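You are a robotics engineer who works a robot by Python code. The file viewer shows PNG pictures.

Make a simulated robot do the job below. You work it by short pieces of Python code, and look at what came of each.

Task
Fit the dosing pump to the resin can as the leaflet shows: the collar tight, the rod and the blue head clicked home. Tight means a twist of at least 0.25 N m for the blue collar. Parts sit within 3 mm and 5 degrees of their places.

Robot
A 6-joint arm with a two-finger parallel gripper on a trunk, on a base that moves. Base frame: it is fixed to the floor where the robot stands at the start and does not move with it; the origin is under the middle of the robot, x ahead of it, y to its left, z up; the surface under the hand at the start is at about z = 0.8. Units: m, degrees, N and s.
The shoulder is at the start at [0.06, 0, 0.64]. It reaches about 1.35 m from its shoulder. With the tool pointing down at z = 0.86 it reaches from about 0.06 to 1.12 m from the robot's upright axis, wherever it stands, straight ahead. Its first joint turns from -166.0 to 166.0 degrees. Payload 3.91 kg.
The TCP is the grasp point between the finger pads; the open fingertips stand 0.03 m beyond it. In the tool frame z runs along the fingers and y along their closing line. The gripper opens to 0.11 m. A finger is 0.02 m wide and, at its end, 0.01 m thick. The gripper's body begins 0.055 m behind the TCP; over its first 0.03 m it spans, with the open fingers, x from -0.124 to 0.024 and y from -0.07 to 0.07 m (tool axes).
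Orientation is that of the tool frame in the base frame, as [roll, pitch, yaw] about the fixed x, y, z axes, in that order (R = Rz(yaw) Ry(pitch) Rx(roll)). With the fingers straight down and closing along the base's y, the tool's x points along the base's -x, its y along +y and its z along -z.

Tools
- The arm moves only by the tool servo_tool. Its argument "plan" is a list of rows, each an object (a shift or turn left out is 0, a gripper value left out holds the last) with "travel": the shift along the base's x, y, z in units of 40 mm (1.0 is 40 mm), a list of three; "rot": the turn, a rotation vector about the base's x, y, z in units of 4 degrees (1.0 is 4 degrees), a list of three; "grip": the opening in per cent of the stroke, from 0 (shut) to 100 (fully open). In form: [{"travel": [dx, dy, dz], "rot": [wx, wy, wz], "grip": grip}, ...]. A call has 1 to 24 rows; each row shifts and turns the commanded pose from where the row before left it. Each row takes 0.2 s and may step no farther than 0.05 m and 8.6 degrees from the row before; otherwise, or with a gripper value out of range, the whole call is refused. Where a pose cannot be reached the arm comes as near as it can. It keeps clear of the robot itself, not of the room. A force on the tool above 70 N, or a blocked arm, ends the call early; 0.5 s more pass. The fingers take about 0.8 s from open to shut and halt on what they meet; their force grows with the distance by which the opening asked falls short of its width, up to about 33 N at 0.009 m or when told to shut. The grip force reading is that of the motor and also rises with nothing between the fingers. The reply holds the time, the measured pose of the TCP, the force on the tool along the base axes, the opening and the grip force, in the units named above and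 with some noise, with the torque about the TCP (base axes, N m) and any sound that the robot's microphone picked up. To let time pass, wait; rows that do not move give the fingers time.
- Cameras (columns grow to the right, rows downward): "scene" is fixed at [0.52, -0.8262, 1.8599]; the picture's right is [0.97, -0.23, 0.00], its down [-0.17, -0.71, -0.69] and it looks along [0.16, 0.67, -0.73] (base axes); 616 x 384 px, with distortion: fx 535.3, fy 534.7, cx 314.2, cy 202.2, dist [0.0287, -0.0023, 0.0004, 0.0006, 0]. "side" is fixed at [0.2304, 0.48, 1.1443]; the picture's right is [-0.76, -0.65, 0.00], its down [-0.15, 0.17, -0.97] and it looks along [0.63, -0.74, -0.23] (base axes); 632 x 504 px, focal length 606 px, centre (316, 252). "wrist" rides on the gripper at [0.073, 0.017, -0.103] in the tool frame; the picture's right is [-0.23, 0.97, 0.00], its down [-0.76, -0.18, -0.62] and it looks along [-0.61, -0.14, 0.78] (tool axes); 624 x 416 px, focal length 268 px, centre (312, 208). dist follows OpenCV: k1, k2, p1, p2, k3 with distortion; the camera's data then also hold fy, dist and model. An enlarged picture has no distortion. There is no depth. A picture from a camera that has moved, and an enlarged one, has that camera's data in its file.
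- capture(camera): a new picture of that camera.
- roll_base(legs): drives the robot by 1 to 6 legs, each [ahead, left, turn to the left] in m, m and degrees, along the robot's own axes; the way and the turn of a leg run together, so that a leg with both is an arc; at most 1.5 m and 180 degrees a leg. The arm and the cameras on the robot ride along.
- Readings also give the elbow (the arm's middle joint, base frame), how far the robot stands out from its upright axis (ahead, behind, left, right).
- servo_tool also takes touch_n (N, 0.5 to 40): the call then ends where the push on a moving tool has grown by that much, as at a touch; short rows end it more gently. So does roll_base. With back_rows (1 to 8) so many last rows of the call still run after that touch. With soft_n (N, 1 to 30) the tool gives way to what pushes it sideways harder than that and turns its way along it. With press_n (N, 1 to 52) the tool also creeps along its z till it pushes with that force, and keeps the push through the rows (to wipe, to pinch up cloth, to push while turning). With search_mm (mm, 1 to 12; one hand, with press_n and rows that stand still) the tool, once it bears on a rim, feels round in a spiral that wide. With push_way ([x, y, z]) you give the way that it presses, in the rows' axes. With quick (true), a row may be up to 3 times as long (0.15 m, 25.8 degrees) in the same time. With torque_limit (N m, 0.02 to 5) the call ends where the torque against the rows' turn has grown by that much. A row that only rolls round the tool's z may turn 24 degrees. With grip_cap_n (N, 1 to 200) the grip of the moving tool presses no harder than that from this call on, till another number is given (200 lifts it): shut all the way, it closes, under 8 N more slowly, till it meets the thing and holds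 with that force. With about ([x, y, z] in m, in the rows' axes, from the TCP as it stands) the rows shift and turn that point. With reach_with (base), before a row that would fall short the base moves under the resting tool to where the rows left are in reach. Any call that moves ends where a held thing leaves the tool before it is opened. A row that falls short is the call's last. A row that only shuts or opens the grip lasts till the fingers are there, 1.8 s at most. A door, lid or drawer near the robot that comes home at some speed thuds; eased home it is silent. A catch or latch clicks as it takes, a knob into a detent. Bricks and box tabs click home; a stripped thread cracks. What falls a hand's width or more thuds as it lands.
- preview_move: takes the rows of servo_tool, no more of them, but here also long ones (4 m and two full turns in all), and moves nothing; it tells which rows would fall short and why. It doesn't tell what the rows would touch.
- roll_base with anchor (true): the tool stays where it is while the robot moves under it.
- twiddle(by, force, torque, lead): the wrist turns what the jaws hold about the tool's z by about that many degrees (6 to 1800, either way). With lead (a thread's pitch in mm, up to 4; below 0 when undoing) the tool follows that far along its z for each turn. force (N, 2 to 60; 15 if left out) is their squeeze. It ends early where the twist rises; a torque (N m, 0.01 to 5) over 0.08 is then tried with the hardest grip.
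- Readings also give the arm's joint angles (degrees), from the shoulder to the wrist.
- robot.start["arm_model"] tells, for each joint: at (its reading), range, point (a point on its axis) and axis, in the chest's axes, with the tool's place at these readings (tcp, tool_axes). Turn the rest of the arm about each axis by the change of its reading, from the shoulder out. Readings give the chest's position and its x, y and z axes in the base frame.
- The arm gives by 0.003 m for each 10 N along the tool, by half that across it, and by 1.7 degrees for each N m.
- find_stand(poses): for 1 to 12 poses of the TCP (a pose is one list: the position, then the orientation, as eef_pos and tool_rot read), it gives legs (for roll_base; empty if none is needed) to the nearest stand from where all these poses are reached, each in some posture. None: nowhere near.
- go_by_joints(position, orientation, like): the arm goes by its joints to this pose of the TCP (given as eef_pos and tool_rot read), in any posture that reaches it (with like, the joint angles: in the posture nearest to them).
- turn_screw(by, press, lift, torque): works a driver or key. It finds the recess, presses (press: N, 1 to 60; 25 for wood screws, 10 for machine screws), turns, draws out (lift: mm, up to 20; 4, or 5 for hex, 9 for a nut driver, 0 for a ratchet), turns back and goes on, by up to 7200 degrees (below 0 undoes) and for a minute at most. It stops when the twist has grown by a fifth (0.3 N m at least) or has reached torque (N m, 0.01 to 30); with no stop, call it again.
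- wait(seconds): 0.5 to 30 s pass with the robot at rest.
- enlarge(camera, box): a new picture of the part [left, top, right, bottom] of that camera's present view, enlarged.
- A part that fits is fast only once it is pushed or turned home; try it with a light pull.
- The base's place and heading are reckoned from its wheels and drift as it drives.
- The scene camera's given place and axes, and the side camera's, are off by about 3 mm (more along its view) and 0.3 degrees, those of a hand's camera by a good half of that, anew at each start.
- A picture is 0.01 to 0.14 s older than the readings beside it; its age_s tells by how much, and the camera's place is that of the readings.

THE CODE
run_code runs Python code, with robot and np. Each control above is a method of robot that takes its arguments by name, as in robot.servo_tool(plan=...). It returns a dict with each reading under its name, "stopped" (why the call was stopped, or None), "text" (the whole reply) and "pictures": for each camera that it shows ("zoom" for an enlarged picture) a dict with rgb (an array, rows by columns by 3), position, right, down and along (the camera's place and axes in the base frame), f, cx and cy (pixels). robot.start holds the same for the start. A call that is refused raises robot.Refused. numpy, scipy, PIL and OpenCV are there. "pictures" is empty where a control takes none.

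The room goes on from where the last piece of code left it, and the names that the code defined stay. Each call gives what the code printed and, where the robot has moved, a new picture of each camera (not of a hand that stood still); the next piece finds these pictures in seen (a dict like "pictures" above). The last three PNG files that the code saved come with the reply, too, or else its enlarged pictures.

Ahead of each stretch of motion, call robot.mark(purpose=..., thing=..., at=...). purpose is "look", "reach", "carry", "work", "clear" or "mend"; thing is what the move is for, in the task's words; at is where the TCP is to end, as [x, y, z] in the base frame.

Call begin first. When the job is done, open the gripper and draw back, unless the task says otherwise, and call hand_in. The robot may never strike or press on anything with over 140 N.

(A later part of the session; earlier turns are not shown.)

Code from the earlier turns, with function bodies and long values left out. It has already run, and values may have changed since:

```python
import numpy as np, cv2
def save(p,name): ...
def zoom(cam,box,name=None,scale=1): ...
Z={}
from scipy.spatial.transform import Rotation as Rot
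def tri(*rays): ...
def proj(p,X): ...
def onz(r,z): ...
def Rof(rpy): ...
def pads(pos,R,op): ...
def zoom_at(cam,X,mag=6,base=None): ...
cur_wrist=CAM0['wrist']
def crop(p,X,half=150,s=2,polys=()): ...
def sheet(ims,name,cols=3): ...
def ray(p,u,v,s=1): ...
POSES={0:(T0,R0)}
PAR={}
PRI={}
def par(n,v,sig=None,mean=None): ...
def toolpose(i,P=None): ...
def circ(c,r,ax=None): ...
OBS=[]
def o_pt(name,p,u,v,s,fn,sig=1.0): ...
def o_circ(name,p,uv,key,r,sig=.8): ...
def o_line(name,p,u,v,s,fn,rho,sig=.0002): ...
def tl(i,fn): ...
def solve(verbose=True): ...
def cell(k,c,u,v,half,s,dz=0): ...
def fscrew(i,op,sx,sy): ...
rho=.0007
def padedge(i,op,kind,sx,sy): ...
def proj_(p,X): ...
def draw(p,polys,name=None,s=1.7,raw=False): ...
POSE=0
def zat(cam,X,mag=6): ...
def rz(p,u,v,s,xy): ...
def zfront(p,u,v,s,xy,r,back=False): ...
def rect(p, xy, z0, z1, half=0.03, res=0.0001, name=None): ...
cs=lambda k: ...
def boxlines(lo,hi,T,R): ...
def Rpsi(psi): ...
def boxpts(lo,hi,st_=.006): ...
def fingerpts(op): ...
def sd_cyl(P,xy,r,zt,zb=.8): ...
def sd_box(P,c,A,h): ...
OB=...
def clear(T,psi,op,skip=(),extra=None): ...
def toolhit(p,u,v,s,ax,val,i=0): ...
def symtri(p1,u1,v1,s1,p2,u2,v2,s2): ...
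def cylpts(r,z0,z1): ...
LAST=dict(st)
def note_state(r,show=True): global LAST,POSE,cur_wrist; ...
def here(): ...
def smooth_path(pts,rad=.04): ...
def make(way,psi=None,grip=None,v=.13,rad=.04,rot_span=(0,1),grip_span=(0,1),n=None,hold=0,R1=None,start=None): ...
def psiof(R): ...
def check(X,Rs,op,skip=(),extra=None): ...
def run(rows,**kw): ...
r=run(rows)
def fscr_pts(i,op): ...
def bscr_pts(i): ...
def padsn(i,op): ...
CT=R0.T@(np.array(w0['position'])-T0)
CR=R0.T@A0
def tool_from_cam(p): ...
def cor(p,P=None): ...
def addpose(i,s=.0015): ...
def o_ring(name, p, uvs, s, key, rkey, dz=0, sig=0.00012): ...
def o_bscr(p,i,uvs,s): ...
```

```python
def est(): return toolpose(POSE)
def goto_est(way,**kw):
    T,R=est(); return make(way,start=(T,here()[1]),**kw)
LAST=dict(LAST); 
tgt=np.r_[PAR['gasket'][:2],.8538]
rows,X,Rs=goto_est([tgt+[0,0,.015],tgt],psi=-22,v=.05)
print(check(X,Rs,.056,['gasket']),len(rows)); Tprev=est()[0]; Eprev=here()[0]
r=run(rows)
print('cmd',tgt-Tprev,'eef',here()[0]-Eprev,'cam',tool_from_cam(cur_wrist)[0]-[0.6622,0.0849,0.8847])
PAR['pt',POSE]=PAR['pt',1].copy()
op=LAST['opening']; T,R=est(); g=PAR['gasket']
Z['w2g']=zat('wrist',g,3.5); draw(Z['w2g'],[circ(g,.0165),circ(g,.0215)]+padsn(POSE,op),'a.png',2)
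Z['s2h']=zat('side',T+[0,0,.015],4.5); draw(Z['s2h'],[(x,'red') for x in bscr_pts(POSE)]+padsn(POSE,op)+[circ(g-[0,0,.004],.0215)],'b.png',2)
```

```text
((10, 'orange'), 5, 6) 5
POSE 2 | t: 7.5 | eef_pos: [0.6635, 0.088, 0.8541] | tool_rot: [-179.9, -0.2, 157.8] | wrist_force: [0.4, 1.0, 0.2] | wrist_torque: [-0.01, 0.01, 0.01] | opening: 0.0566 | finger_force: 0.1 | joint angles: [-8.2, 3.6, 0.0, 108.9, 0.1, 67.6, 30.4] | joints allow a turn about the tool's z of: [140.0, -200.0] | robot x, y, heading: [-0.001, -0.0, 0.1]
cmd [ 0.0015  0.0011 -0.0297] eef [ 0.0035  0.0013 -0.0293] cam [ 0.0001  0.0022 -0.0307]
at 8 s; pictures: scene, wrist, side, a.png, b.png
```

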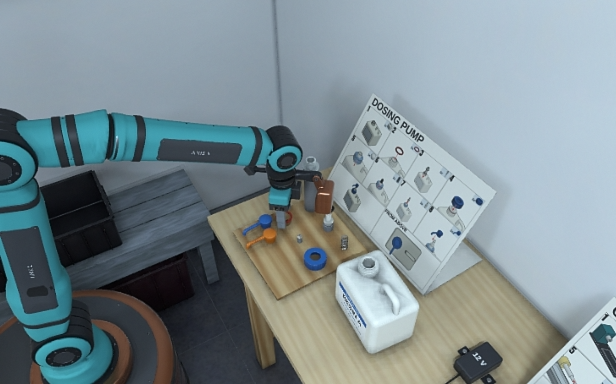

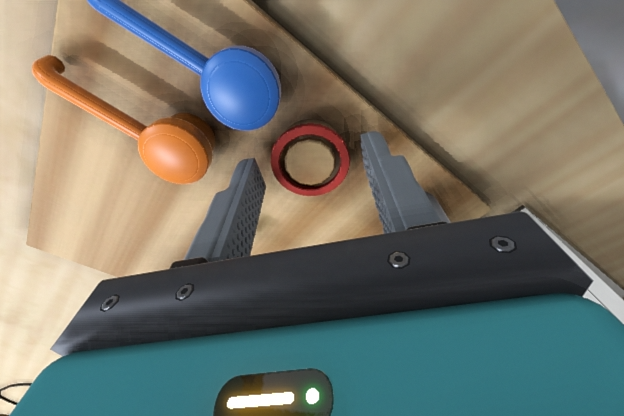

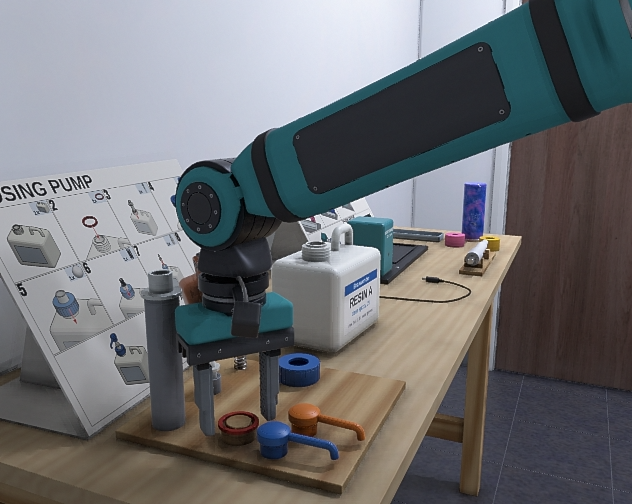

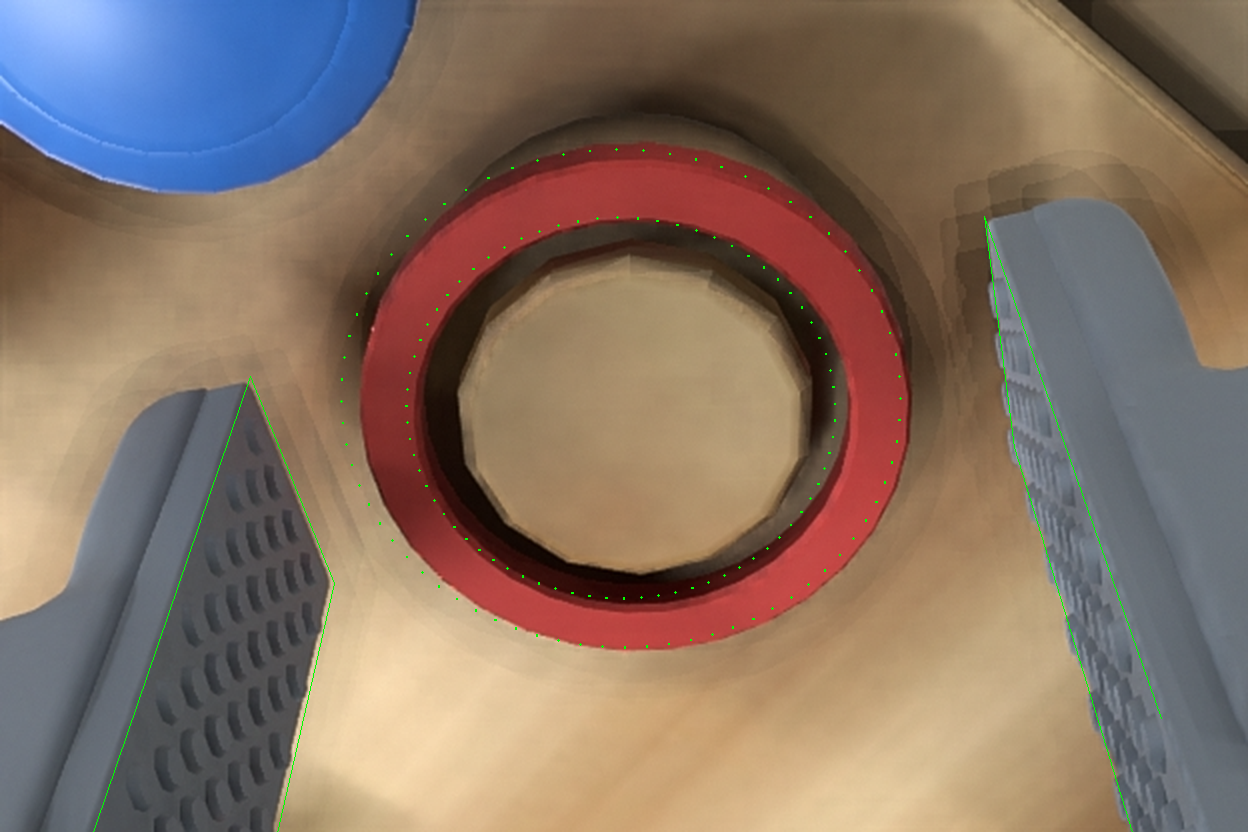

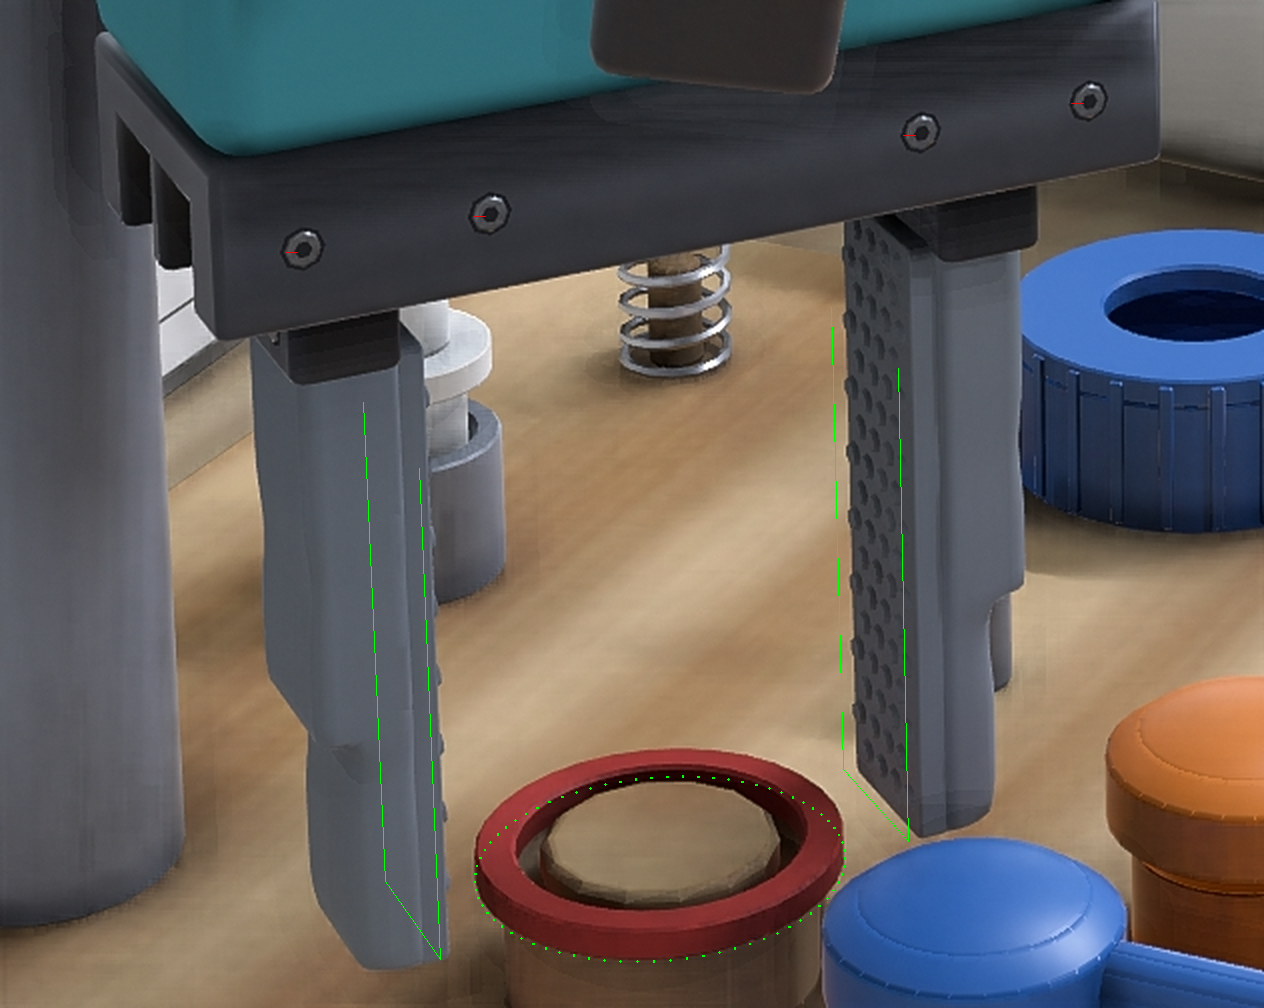

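```python
addpose(2,.002)
o_bscr(Z['s2h'],2,[(303,248),(490,213),(921,132),(1089,101)],2)
o_circ('g2',Z['w2g'],np.array([634+.5,412+.5])/2,'gasket',.0165,sig=1)
for n,(u,v,kind,sx,sy) in enumerate([(856,750,'side',-1,-1),(843,240,'side',-1,-1),(885,805,'tipb',0,-1),(935,835,'cor',1,-1),(435,963,'cor',1,1),(449,940,'side',1,1)]):
    o_line(('pad2',n),Z['s2h'],u,v,2,padedge(2,.0566,kind,sx,sy),rho,sig=.0003)
CAMT={1:np.array([0.6622,0.0849,0.8847]),2:tool_from_cam(cur_wrist)[0]}
solve()
T,R=est(); print('est',T,'eef',POSES[2][0],'cam',CAMT[2],'gasket in tool',R.T@(PAR['gasket']-T))
```

```text
scene_t [ 1.32 -1.64  0.53] +- [1.92 1.89 3.74]
scene_r [-2.44  2.54  4.42] +- [1.56 1.68 2.01]
side_t [ 2.45 -0.    0.9 ] +- [0.97 1.33 1.75]
side_r [ 1.36  3.95 -0.7 ] +- [1.98 1.7  1.42]
wrist_t [0.27 1.92 4.02] +- [0.18 0.48 0.67]
wrist_r [-1.8   0.39  2.98] +- [1.91 1.24 1.23]
('pt', 0) [ 0.    0.01 -0.  ] +- [0.1 0.1 0.1]
('pr', 0) [ 1.25 -1.5  -0.05] +- [1.15 1.32 1.2 ]
gasket [662.35  86.51 828.34] +- [0.59 0.46 1.12]
bodytop [741.59 116.99 981.9 ] +- [0.59 0.4  0.84]
collar [709.26 -60.91 833.58] +- [0.7  0.63 1.13]
neck [ 791.96 -194.11  954.15] +- [0.85 0.95 1.03]
rodtop [767.33  36.21 877.46] +- [0.75 0.5  1.06]
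ball [686.65  10.56 829.72] +- [0.7  0.59 1.16]
scr [ 23.59  45.82  25.13 -64.11] +- [0.2  0.16 0.11 0.71]
fs [  5.54  16.43 -48.63] +- [0.13 0.31 0.71]
pad [ 9.95  0.47 30.08] +- [0.12 0.17 0.66]
('pt', 1) [ 0.85 -1.28  0.17] +- [0.49 0.4  0.73]
('pr', 1) [-0.97  0.95  0.11] +- [1.24 1.28 1.32]
g_ri [16.5] +- [0.5]
('pt', 2) [-0.26 -1.82  0.59] +- [0.57 0.45 0.83]
('pr', 2) [0.65 0.06 0.03] +- [1.25 1.28 1.33]
bad: []
cost 12.560132476693694 91
est [0.6632 0.0862 0.8547] eef [0.6635 0.088  0.8541] cam [0.6623 0.0871 0.854 ] gasket in tool [ 0.0008 -0.      0.0264]
at 8 s; pictures: none, as the robot has not moved
```

```python
robot.mark(purpose='reach',thing='red gasket',at=est()[0].tolist())
r=run([{'grip':0}],grip_cap_n=12)
T,R=toolpose(2); NK=PAR['neck'].copy()
tgt=np.r_[NK[:2]-(R@[.0008,0,0])[:2],NK[2]+.0304+.008]
rows,X,Rs=make([np.r_[T[:2],.93],[.70,-.02,1.02],np.r_[tgt[:2],1.035],tgt],psi=-22,start=(T,here()[1]),rad=.06,v=.14)
print(check(X[2:-3],Rs[2:-3],.043,['gasket']),len(rows),check(X,Rs,.043,['gasket']))
print(LAST['opening'])
if .039<LAST['opening']<.045:
    robot.mark(purpose='carry',thing='red gasket',at=[*tgt[:2],NK[2]+.027])
    r=run(rows); print('target',tgt,'cam',tool_from_cam(cur_wrist)[0])
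```

```text
POSE 3 | t: 9.4 | eef_pos: [0.6626, 0.086, 0.8534] | tool_rot: [-179.7, -0.4, 157.8] | wrist_force: [-0.3, 0.1, -0.3] | mean force: [-0.01, 0.07, -0.01] | wrist_torque: [-0.01, -0.02, 0.03] | opening: 0.0418 | finger_force: 10.1 | joint angles: [-8.2, 3.7, 0.0, 108.9, 0.0, 67.7, 30.5] | joints allow a turn about the tool's z of: [140.0, -200.0] | robot x, y, heading: [-0.001, -0.0, 0.1]
((7, 'body'), 2, 14) 18 ((7, 'body'), 4, 19)
0.0418
POSE 4 | t: 13.9 | eef_pos: [0.7933, -0.1936, 0.9908] | tool_rot: [179.9, 0.2, 157.8] | wrist_force: [0.3, 0.5, 0.2] | wrist_torque: [-0.01, -0.04, 0.0] | opening: 0.0418 | finger_force: 9.7 | joint angles: [14.8, 15.4, 0.0, 79.2, 0.2, 84.8, 7.3] | joints allow a turn about the tool's z of: [160.0, -180.0] | robot x, y, heading: [-0.001, -0.0, 0.1]
target [ 0.7927 -0.1944  0.9925] cam [ 0.7932 -0.1941  0.9945]
at 14 s; pictures: scene, wrist, side
```

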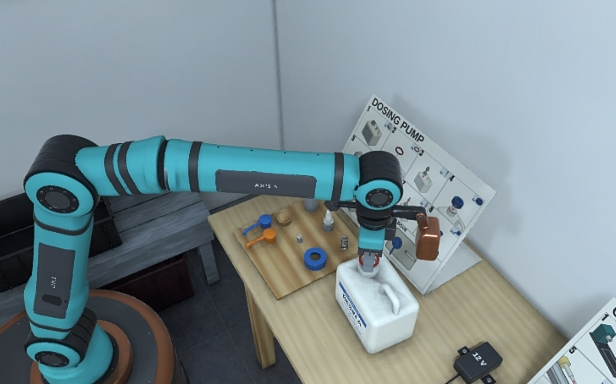

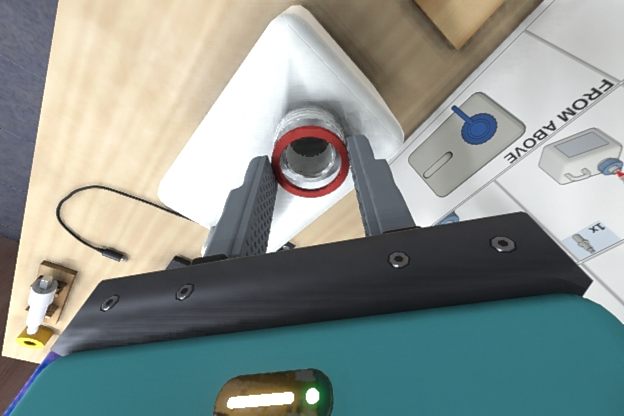

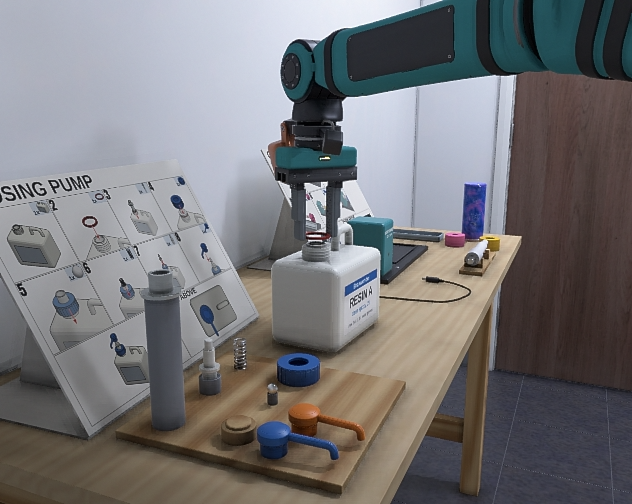

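```python
CAMT[4]=tool_from_cam(cur_wrist)[0]
op=LAST['opening']; T,R=est(); gh=T+R@[.0008,0,.0264]
Z['w4']=zat('wrist',NK+[0,0,.005],5); draw(Z['w4'],[circ(gh,.0165),(circ(NK,.01575),'red')],'a.png',2)
Z['s4']=zat('side',T+[0,0,.01],4.5); draw(Z['s4'],[(x,'red') for x in bscr_pts(POSE)]+[circ(gh,.0215),(circ(NK,.01575),'red')],'b.png',2)
Z['c4']=zat('scene',T+[0,0,.0],6); draw(Z['c4'],[(x,'red') for x in fscr_pts(POSE,op)]+[circ(gh,.0215),(circ(NK,.01575),'red')],'c.png',2)
```

```text
at 14 s; pictures: a.png, b.png, c.png
```

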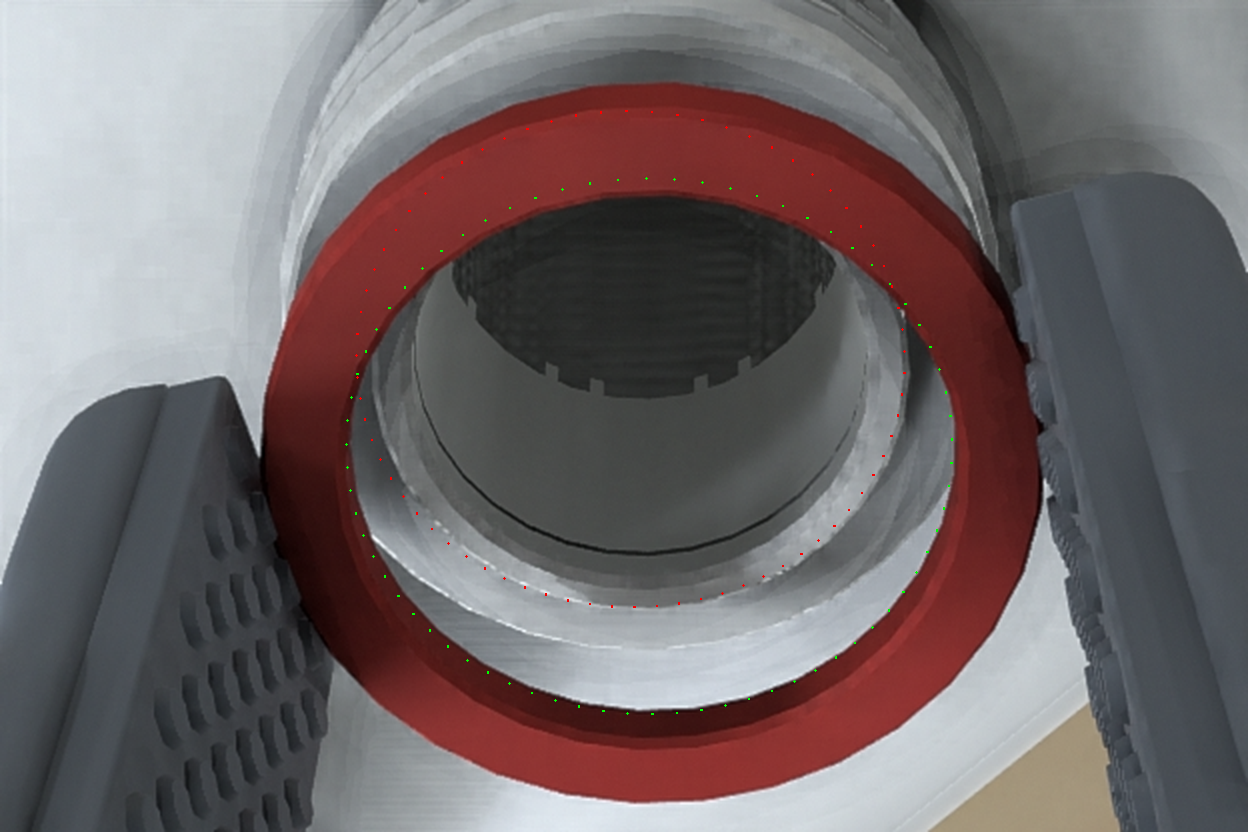

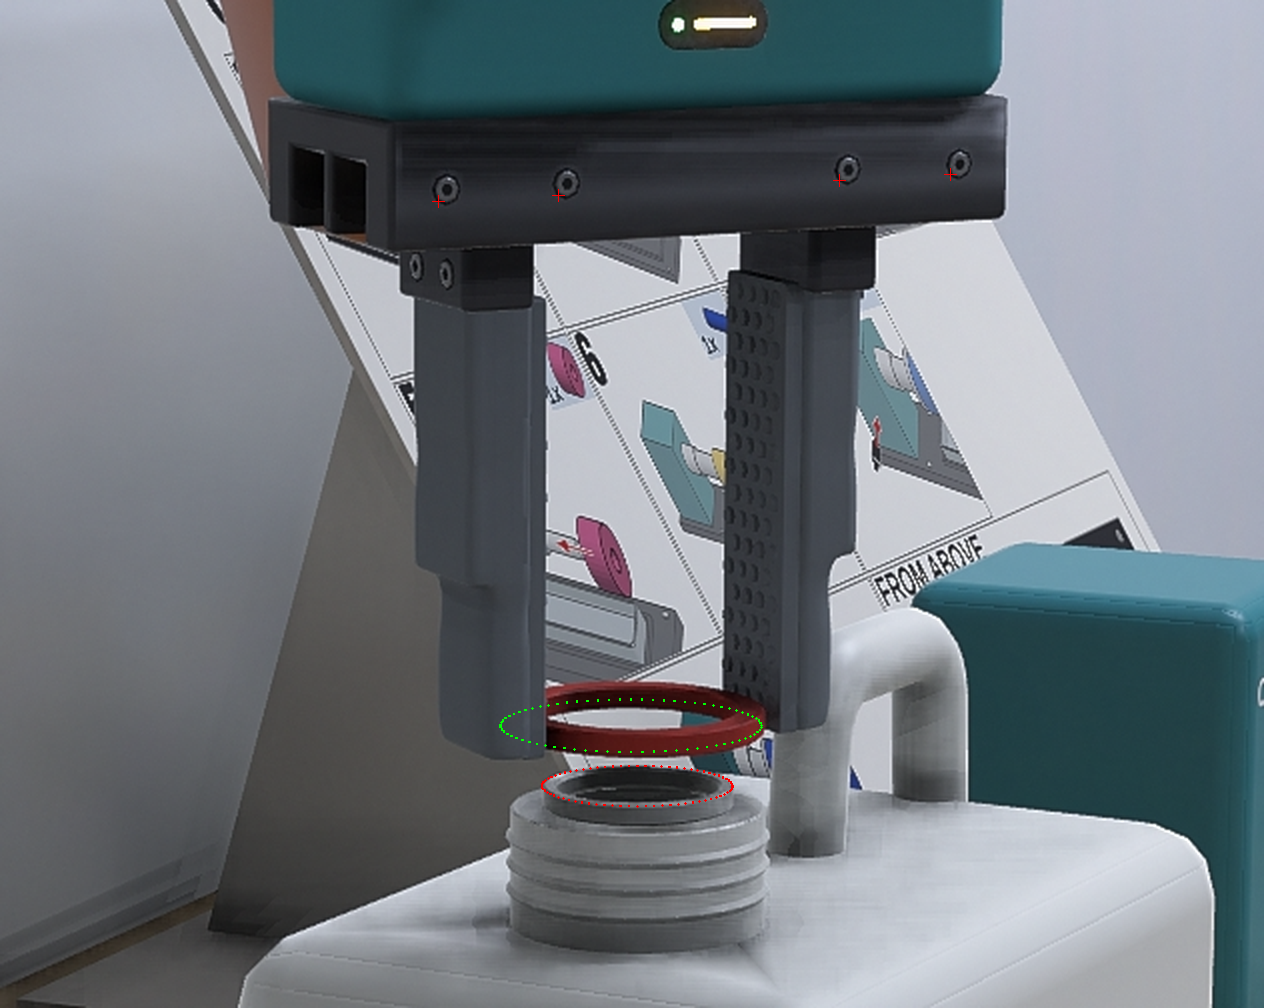

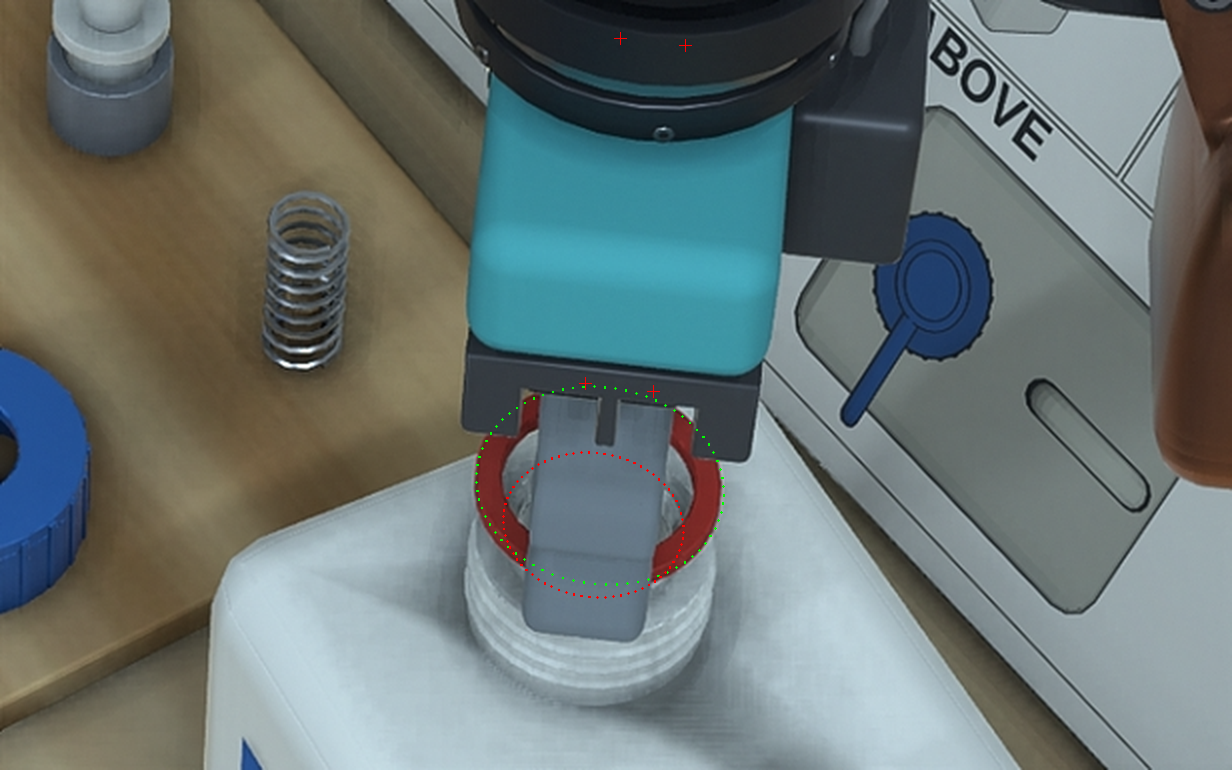

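```python
addpose(4,.002)
o_bscr(Z['s4'],4,[(447,188),(567,183),(848,169),(960,163)],2)
o_pt('fs7',Z['s4'],416,267,2,fscrew(4,.0418,-1,1),sig=1.5); o_pt('fs8',Z['s4'],447,273,2,fscrew(4,.0418,1,1),sig=1.5)
def o_sil(name,p,u,v,s,cfn,r,sgn,sig=.00015):
    # silhouette point of an upright cylinder; sgn=+1: the point lies right of the axis
    def f(P):
        o,d=ray(cor(p,P),u,v,s); h=d[:2]/np.linalg.norm(d[:2]); c=cfn(P)[:2]-o[:2]
        rr=P[r][0] if isinstance(r,str) else r
        return np.array([((h[0]*c[1]-h[1]*c[0])-sgn*rr)/sig])
    OBS.append((name,f))
def o_ringf(name,p,uvs,s,cfn,r,sig=.00015):
    def f(P):
        q=cor(p,P); c=cfn(P); rr=P[r][0] if isinstance(r,str) else r
        e=proj(q,circ(c,rr)); out=[]
        dist=np.linalg.norm(c-q['position'])
        for u,v in uvs:
            x=np.array([u+.5,v+.5])/s; a,b=e[:-1],e[1:]; t=np.clip(((x-a)*(b-a)).sum(1)/((b-a)**2).sum(1),0,1)
            dd=np.linalg.norm(a+t[:,None]*(b-a)-x,axis=1); i=dd.argmin(); n=(b-a)[i]; n=np.array([n[1],-n[0]])/np.linalg.norm(n)
            out.append((x-a[i])@n*dist/q['f'])
        return np.array(out)/sig
    OBS.append((name,f))
par('gh',[.0008,0,.026],[.003,.0002,.003]); par('g_ro',.0214,.0002); par('lip_r',.01575,.0002); par('g_rc',.017,.0005)
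ghf=tl(4,lambda P:P['gh'])
o_ringf('gh_w',Z['w4'],[(336,465),(970,440),(655,747),(655,192)],2,ghf,'g_rc',sig=.0002)
o_ringf('gh_w2',Z['w4'],[(264,470),(1041,470),(655,801),(400,712),(900,718)],2,tl(4,lambda P:P['gh']+[0,0,.0004]),'g_ro',sig=.0002)
o_ringf('lip_w',Z['w4'],[(373,380),(640,607),(520,581),(760,578),(908,365)],2,lambda P:P['neck'],'lip_r',sig=.0002)
o_ringf('gh_s',Z['s4'],[(636,683),(636,735)],2,tl(4,lambda P:P['gh']+[0,0,.0003]),'g_ro',sig=.0002)
o_sil('gh_s2',Z['s4'],767,716,2,ghf,'g_ro',1,.0003)
o_sil('gh_c1',Z['c4'],475,480,2,ghf,'g_ro',-1);o_sil('gh_c2',Z['c4'],721,488,2,ghf,'g_ro',1)
nk=lambda P:P['neck']
o_sil('lip_s1',Z['s4'],543,793,2,nk,'lip_r',-1);o_sil('lip_s2',Z['s4'],733,793,2,nk,'lip_r',1)
solve(False)
T,R=est(); G_=ghf(PAR); NK=PAR['neck'].copy()
for k in('gh','g_ro','lip_r','g_rc','neck','wrist_t','wrist_r',('pt',4)): print(k,PAR[k]*1000)
print('est',T,'gasket-neck',(G_-NK)*1000)
draw(Z['w4'],[circ(G_,PAR['g_rc'][0]),circ(G_,.0214),(circ(NK,PAR['lip_r'][0]),'red'),(circ(NK-[0,0,.003],.0212),'blue')],'a.png',2)
draw(Z['s4'],[circ(G_,.0214),(circ(NK,PAR['lip_r'][0]),'red')],s=3).crop((660,930,1260,1480)).resize((1200,1100)).save('b.png')
```

```text
bad: []
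cost 18.132130793939403 124
gh [-0.1545 -0.0118 25.4394]
g_ro [21.2571]
lip_r [15.6993]
g_rc [17.2455]
neck [ 792.1232 -194.48    953.7032]
wrist_t [0.2822 1.9318 3.9526]
wrist_r [-1.6163  0.3735  3.06  ]
('pt', 4) [-1.3747 -0.1234  1.7778]
est [ 0.7919 -0.1937  0.9926] gasket-neck [ 0.0598  0.7103 13.4361]
at 14 s; pictures: a.png, b.png
```

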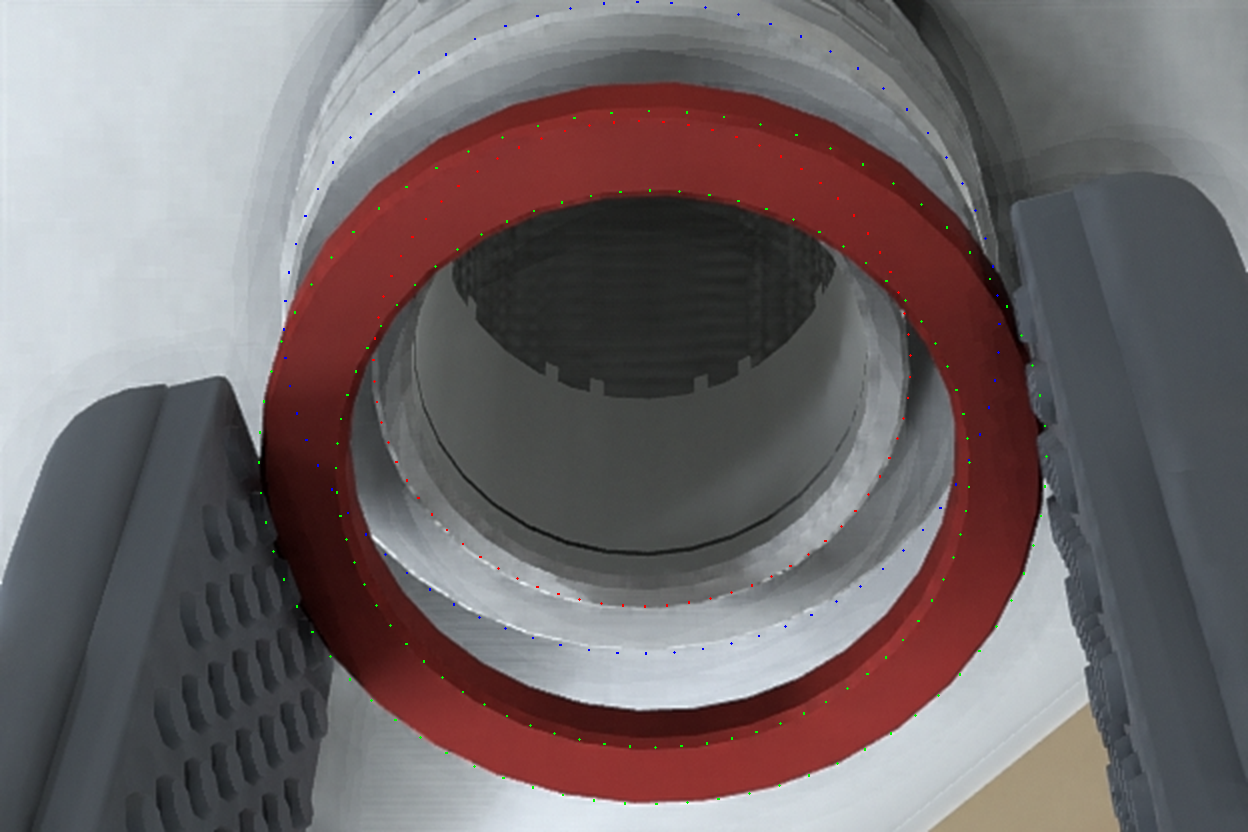

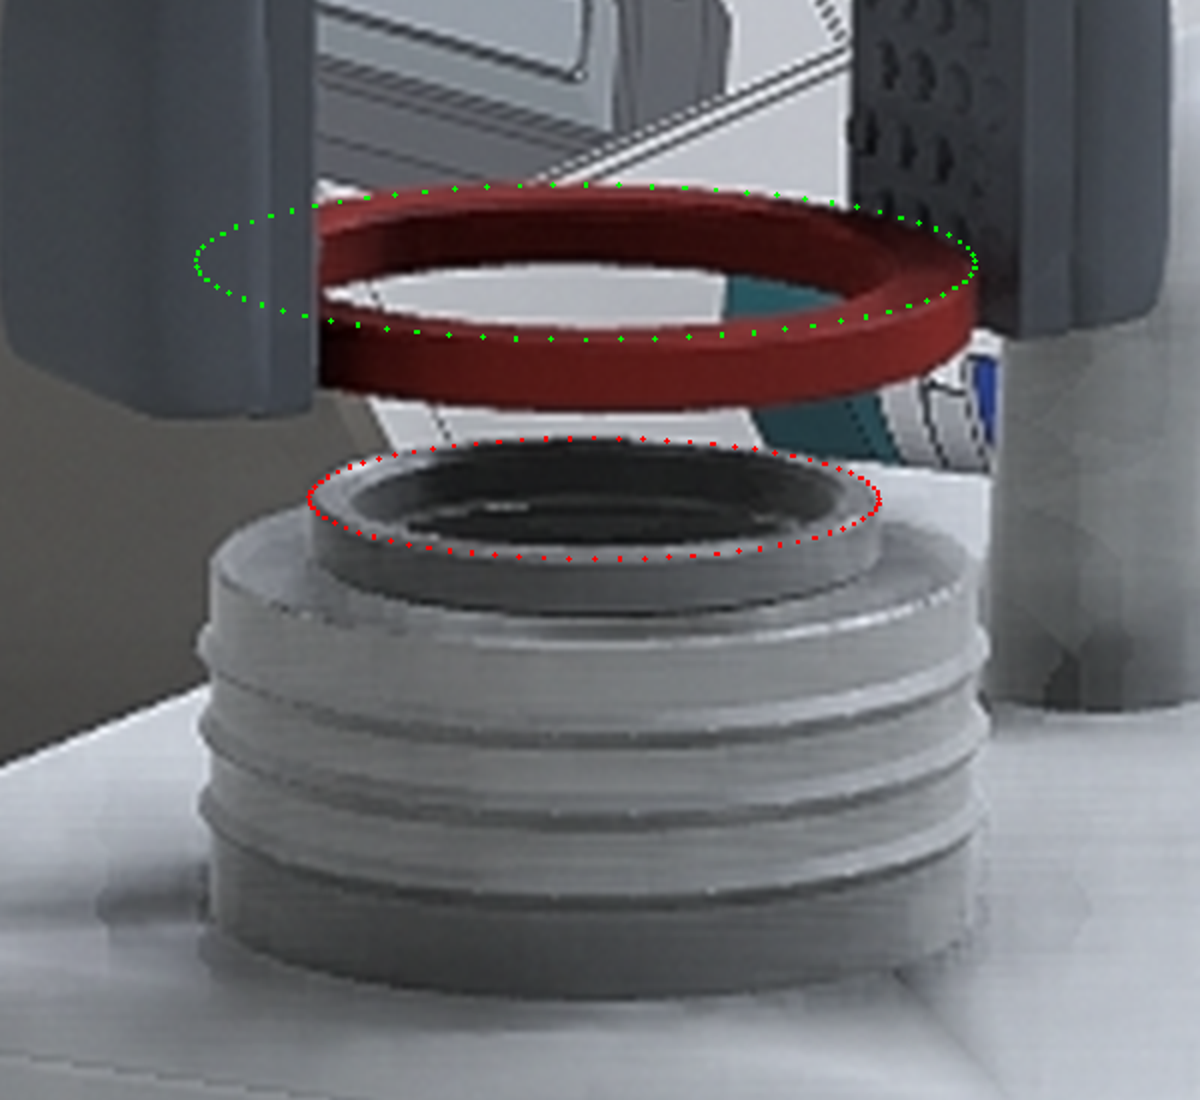

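```python
def step(d,**kw): return dict(travel=(np.array(d,float)/40).tolist(),**kw)   # d in mm
rows=[step([-.06,-.7,-2]),step([0,0,-3]),step([0,0,-3]),step([0,0,-2]),step([0,0,-1.2]),step([0,0,-.8])]
r=run(rows,touch_n=3)
Z['s5']=zat('side',NK,6); Z['w5']=zat('wrist',NK,5)
im=draw(Z['s5'],[],s=3).crop((500,450,1400,1050)); im.save('a.png'); draw(Z['w5'],[],'b.png',2)
```

```text
POSE 5 | t: 15.5 | eef_pos: [0.7912, -0.1935, 0.9805] | tool_rot: [179.9, 0.2, 157.8] | wrist_force: [0.4, -0.5, 0.1] | wrist_torque: [-0.08, -0.05, -0.05] | opening: 0.0418 | finger_force: 10.0 | joint angles: [14.9, 15.3, 0.0, 80.6, 0.1, 83.5, 7.3] | joints allow a turn about the tool's z of: [160.0, -180.0] | robot x, y, heading: [-0.001, -0.0, 0.1]
at 16 s; pictures: scene, wrist, side, a.png, b.png
```

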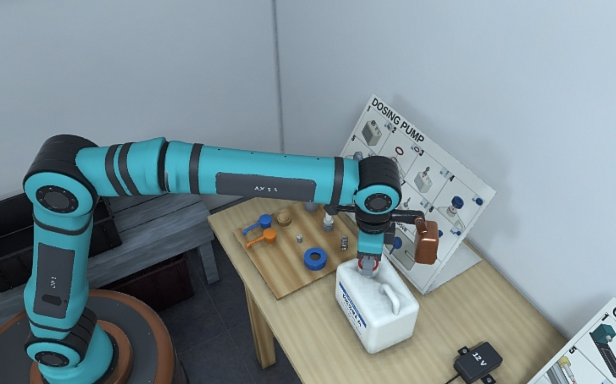

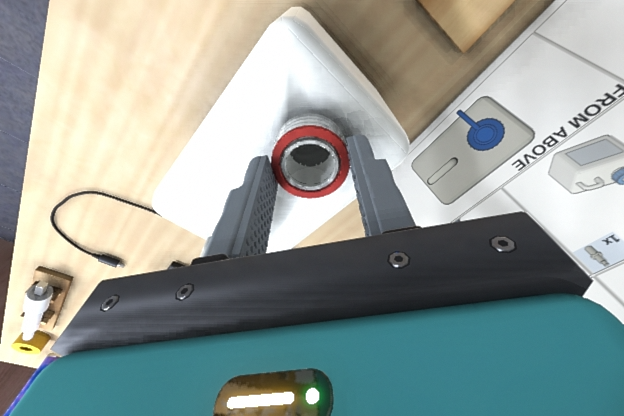

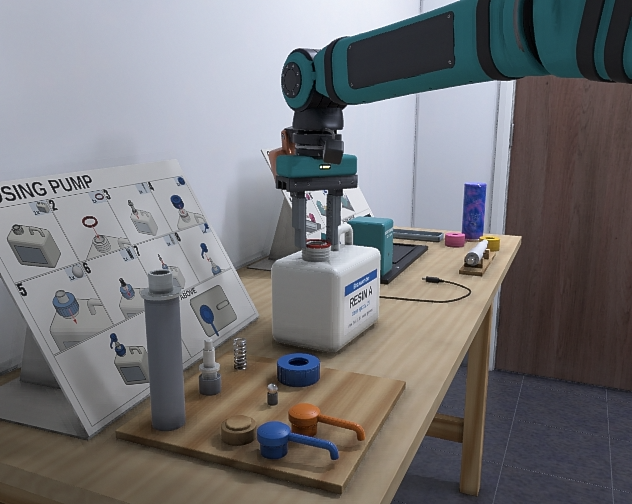

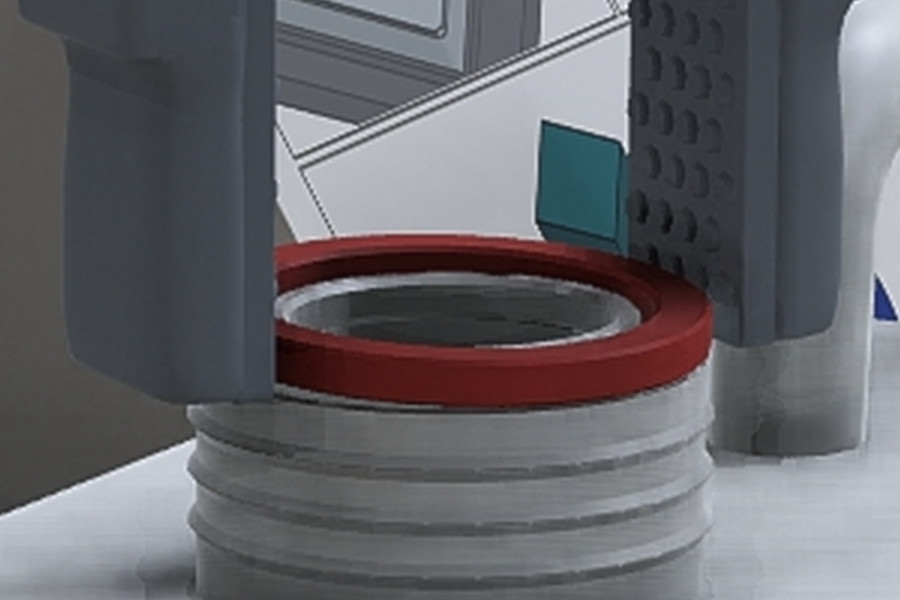

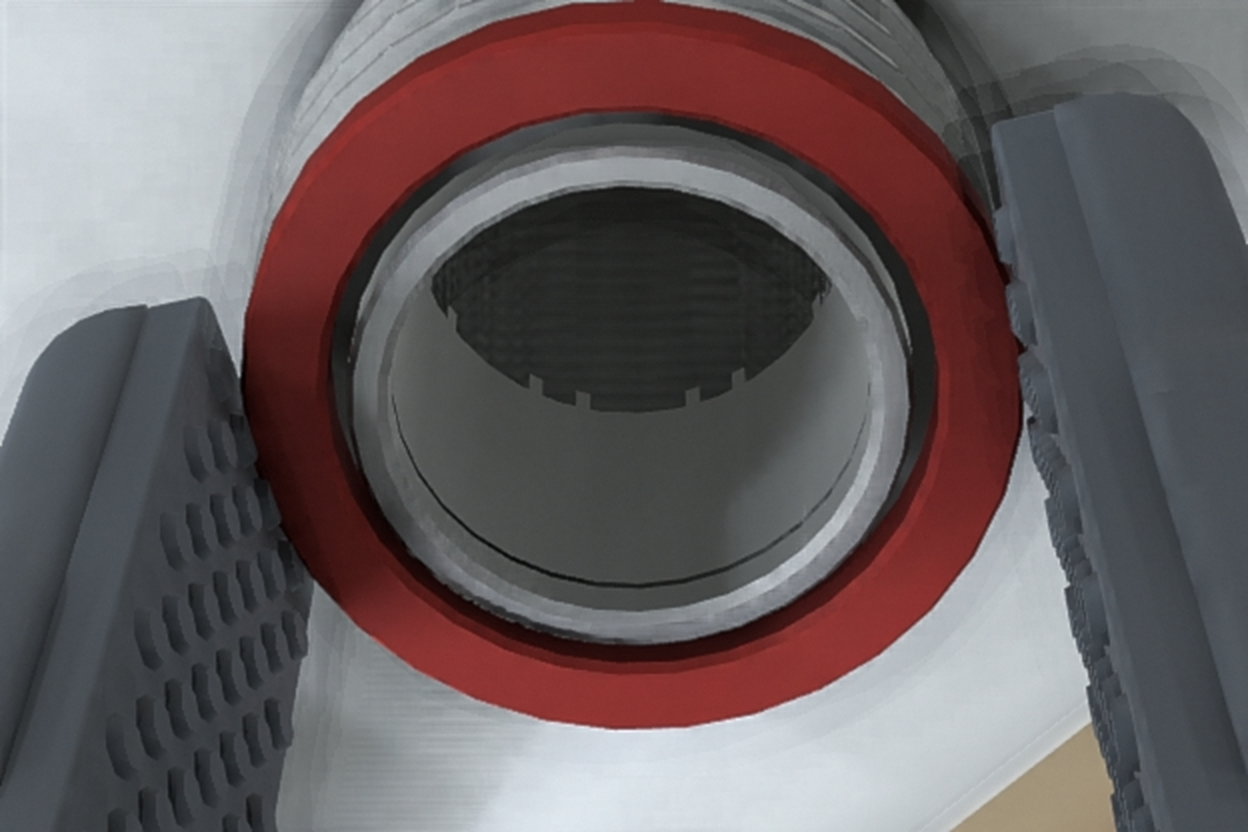

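```python
CMD=toolpose(4)[0]+np.array([-.06,-.7,-12])/1000
RC=Rpsi(-22)
def mv(way,psi=None,check_skip=None,op=None,extra=None,dry=False,pre=(),kw={},**k):
    global CMD,RC
    rows,X,Rs=make(way,psi=psi,start=(CMD,RC),**k)
    if check_skip is not None: print('clear',check(X,Rs,op or LAST['opening'],check_skip,extra),'rows',len(rows))
    if dry: return rows,X,Rs
    r=run(list(pre)+rows,**kw); CMD=X[-1].copy(); RC=Rs[-1]
    PAR['pt',POSE]=CMD-POSES[POSE][0]; PRI['pt',POSE]=(PAR['pt',POSE].copy()*.7,np.array([.0012]*3))
    return r
del OB['gasket']; OB['pedestal']=lambda P:np.minimum(sd_cyl(P,PAR['gasket'],.0185,.8245),sd_cyl(P,PAR['gasket'],.014,.829))
B=PAR['bodytop'].copy(); print(B)
robot.mark(purpose='clear',thing='red gasket',at=[*CMD[:2],1.03])
r=run([{'grip':.052/.11*100}])
tgt=np.r_[B[:2],B[2]-.0188+.03]
robot.mark(purpose='reach',thing='pump body',at=tgt.tolist())
r=mv([np.r_[CMD[:2],1.05],np.r_[B[:2],1.06],tgt],grip=.042,grip_span=(.3,1),check_skip=['body','holder','neck'],v=.15,rad=.05)
op=LAST['opening']; T,R=est()
Z['w7']=zat('wrist',B-[0,0,.008],3.5); draw(Z['w7'],[circ(B,.0125),circ(B-[0,0,.02],.0212)],'a.png',2)
Z['s7']=zat('side',T+[0,0,.018],4.2); draw(Z['s7'],[(x,'red') for x in bscr_pts(POSE)]+[circ(B,.0125)],'b.png',2)
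Z['s7n']=zat('side',NK,6); draw(Z['s7n'],[],s=3).crop((500,450,1400,1050)).save('c.png')
```

```text
[0.7417 0.117  0.9816]
POSE 6 | t: 16.1 | eef_pos: [0.7914, -0.1938, 0.9787] | tool_rot: [179.9, 0.1, 157.8] | wrist_force: [0.0, -0.6, -0.8] | mean force: [0.06, -0.48, 0.12] | wrist_torque: [-0.01, -0.03, 0.01] | opening: 0.0517 | finger_force: 0.1 | joint angles: [14.8, 15.4, 0.0, 80.6, 0.2, 83.5, 7.4] | joints allow a turn about the tool's z of: [160.0, -180.0] | robot x, y, heading: [-0.001, -0.0, 0.1]
clear ((15, 'handle'), 0, 17) rows 16
POSE 7 | t: 19.6 | eef_pos: [0.7428, 0.1188, 0.9917] | tool_rot: [-180.0, 0.2, 157.9] | wrist_force: [0.0, 0.0, 2.5] | wrist_torque: [-0.01, 0.01, 0.01] | opening: 0.0413 | finger_force: 0.1 | joint angles: [-9.9, 9.0, 0.0, 87.7, -0.1, 82.8, 32.1] | joints allow a turn about the tool's z of: [140.0, -200.0] | robot x, y, heading: [-0.001, -0.0, 0.1]
at 20 s; pictures: scene, wrist, side, a.png, b.png, c.png
```

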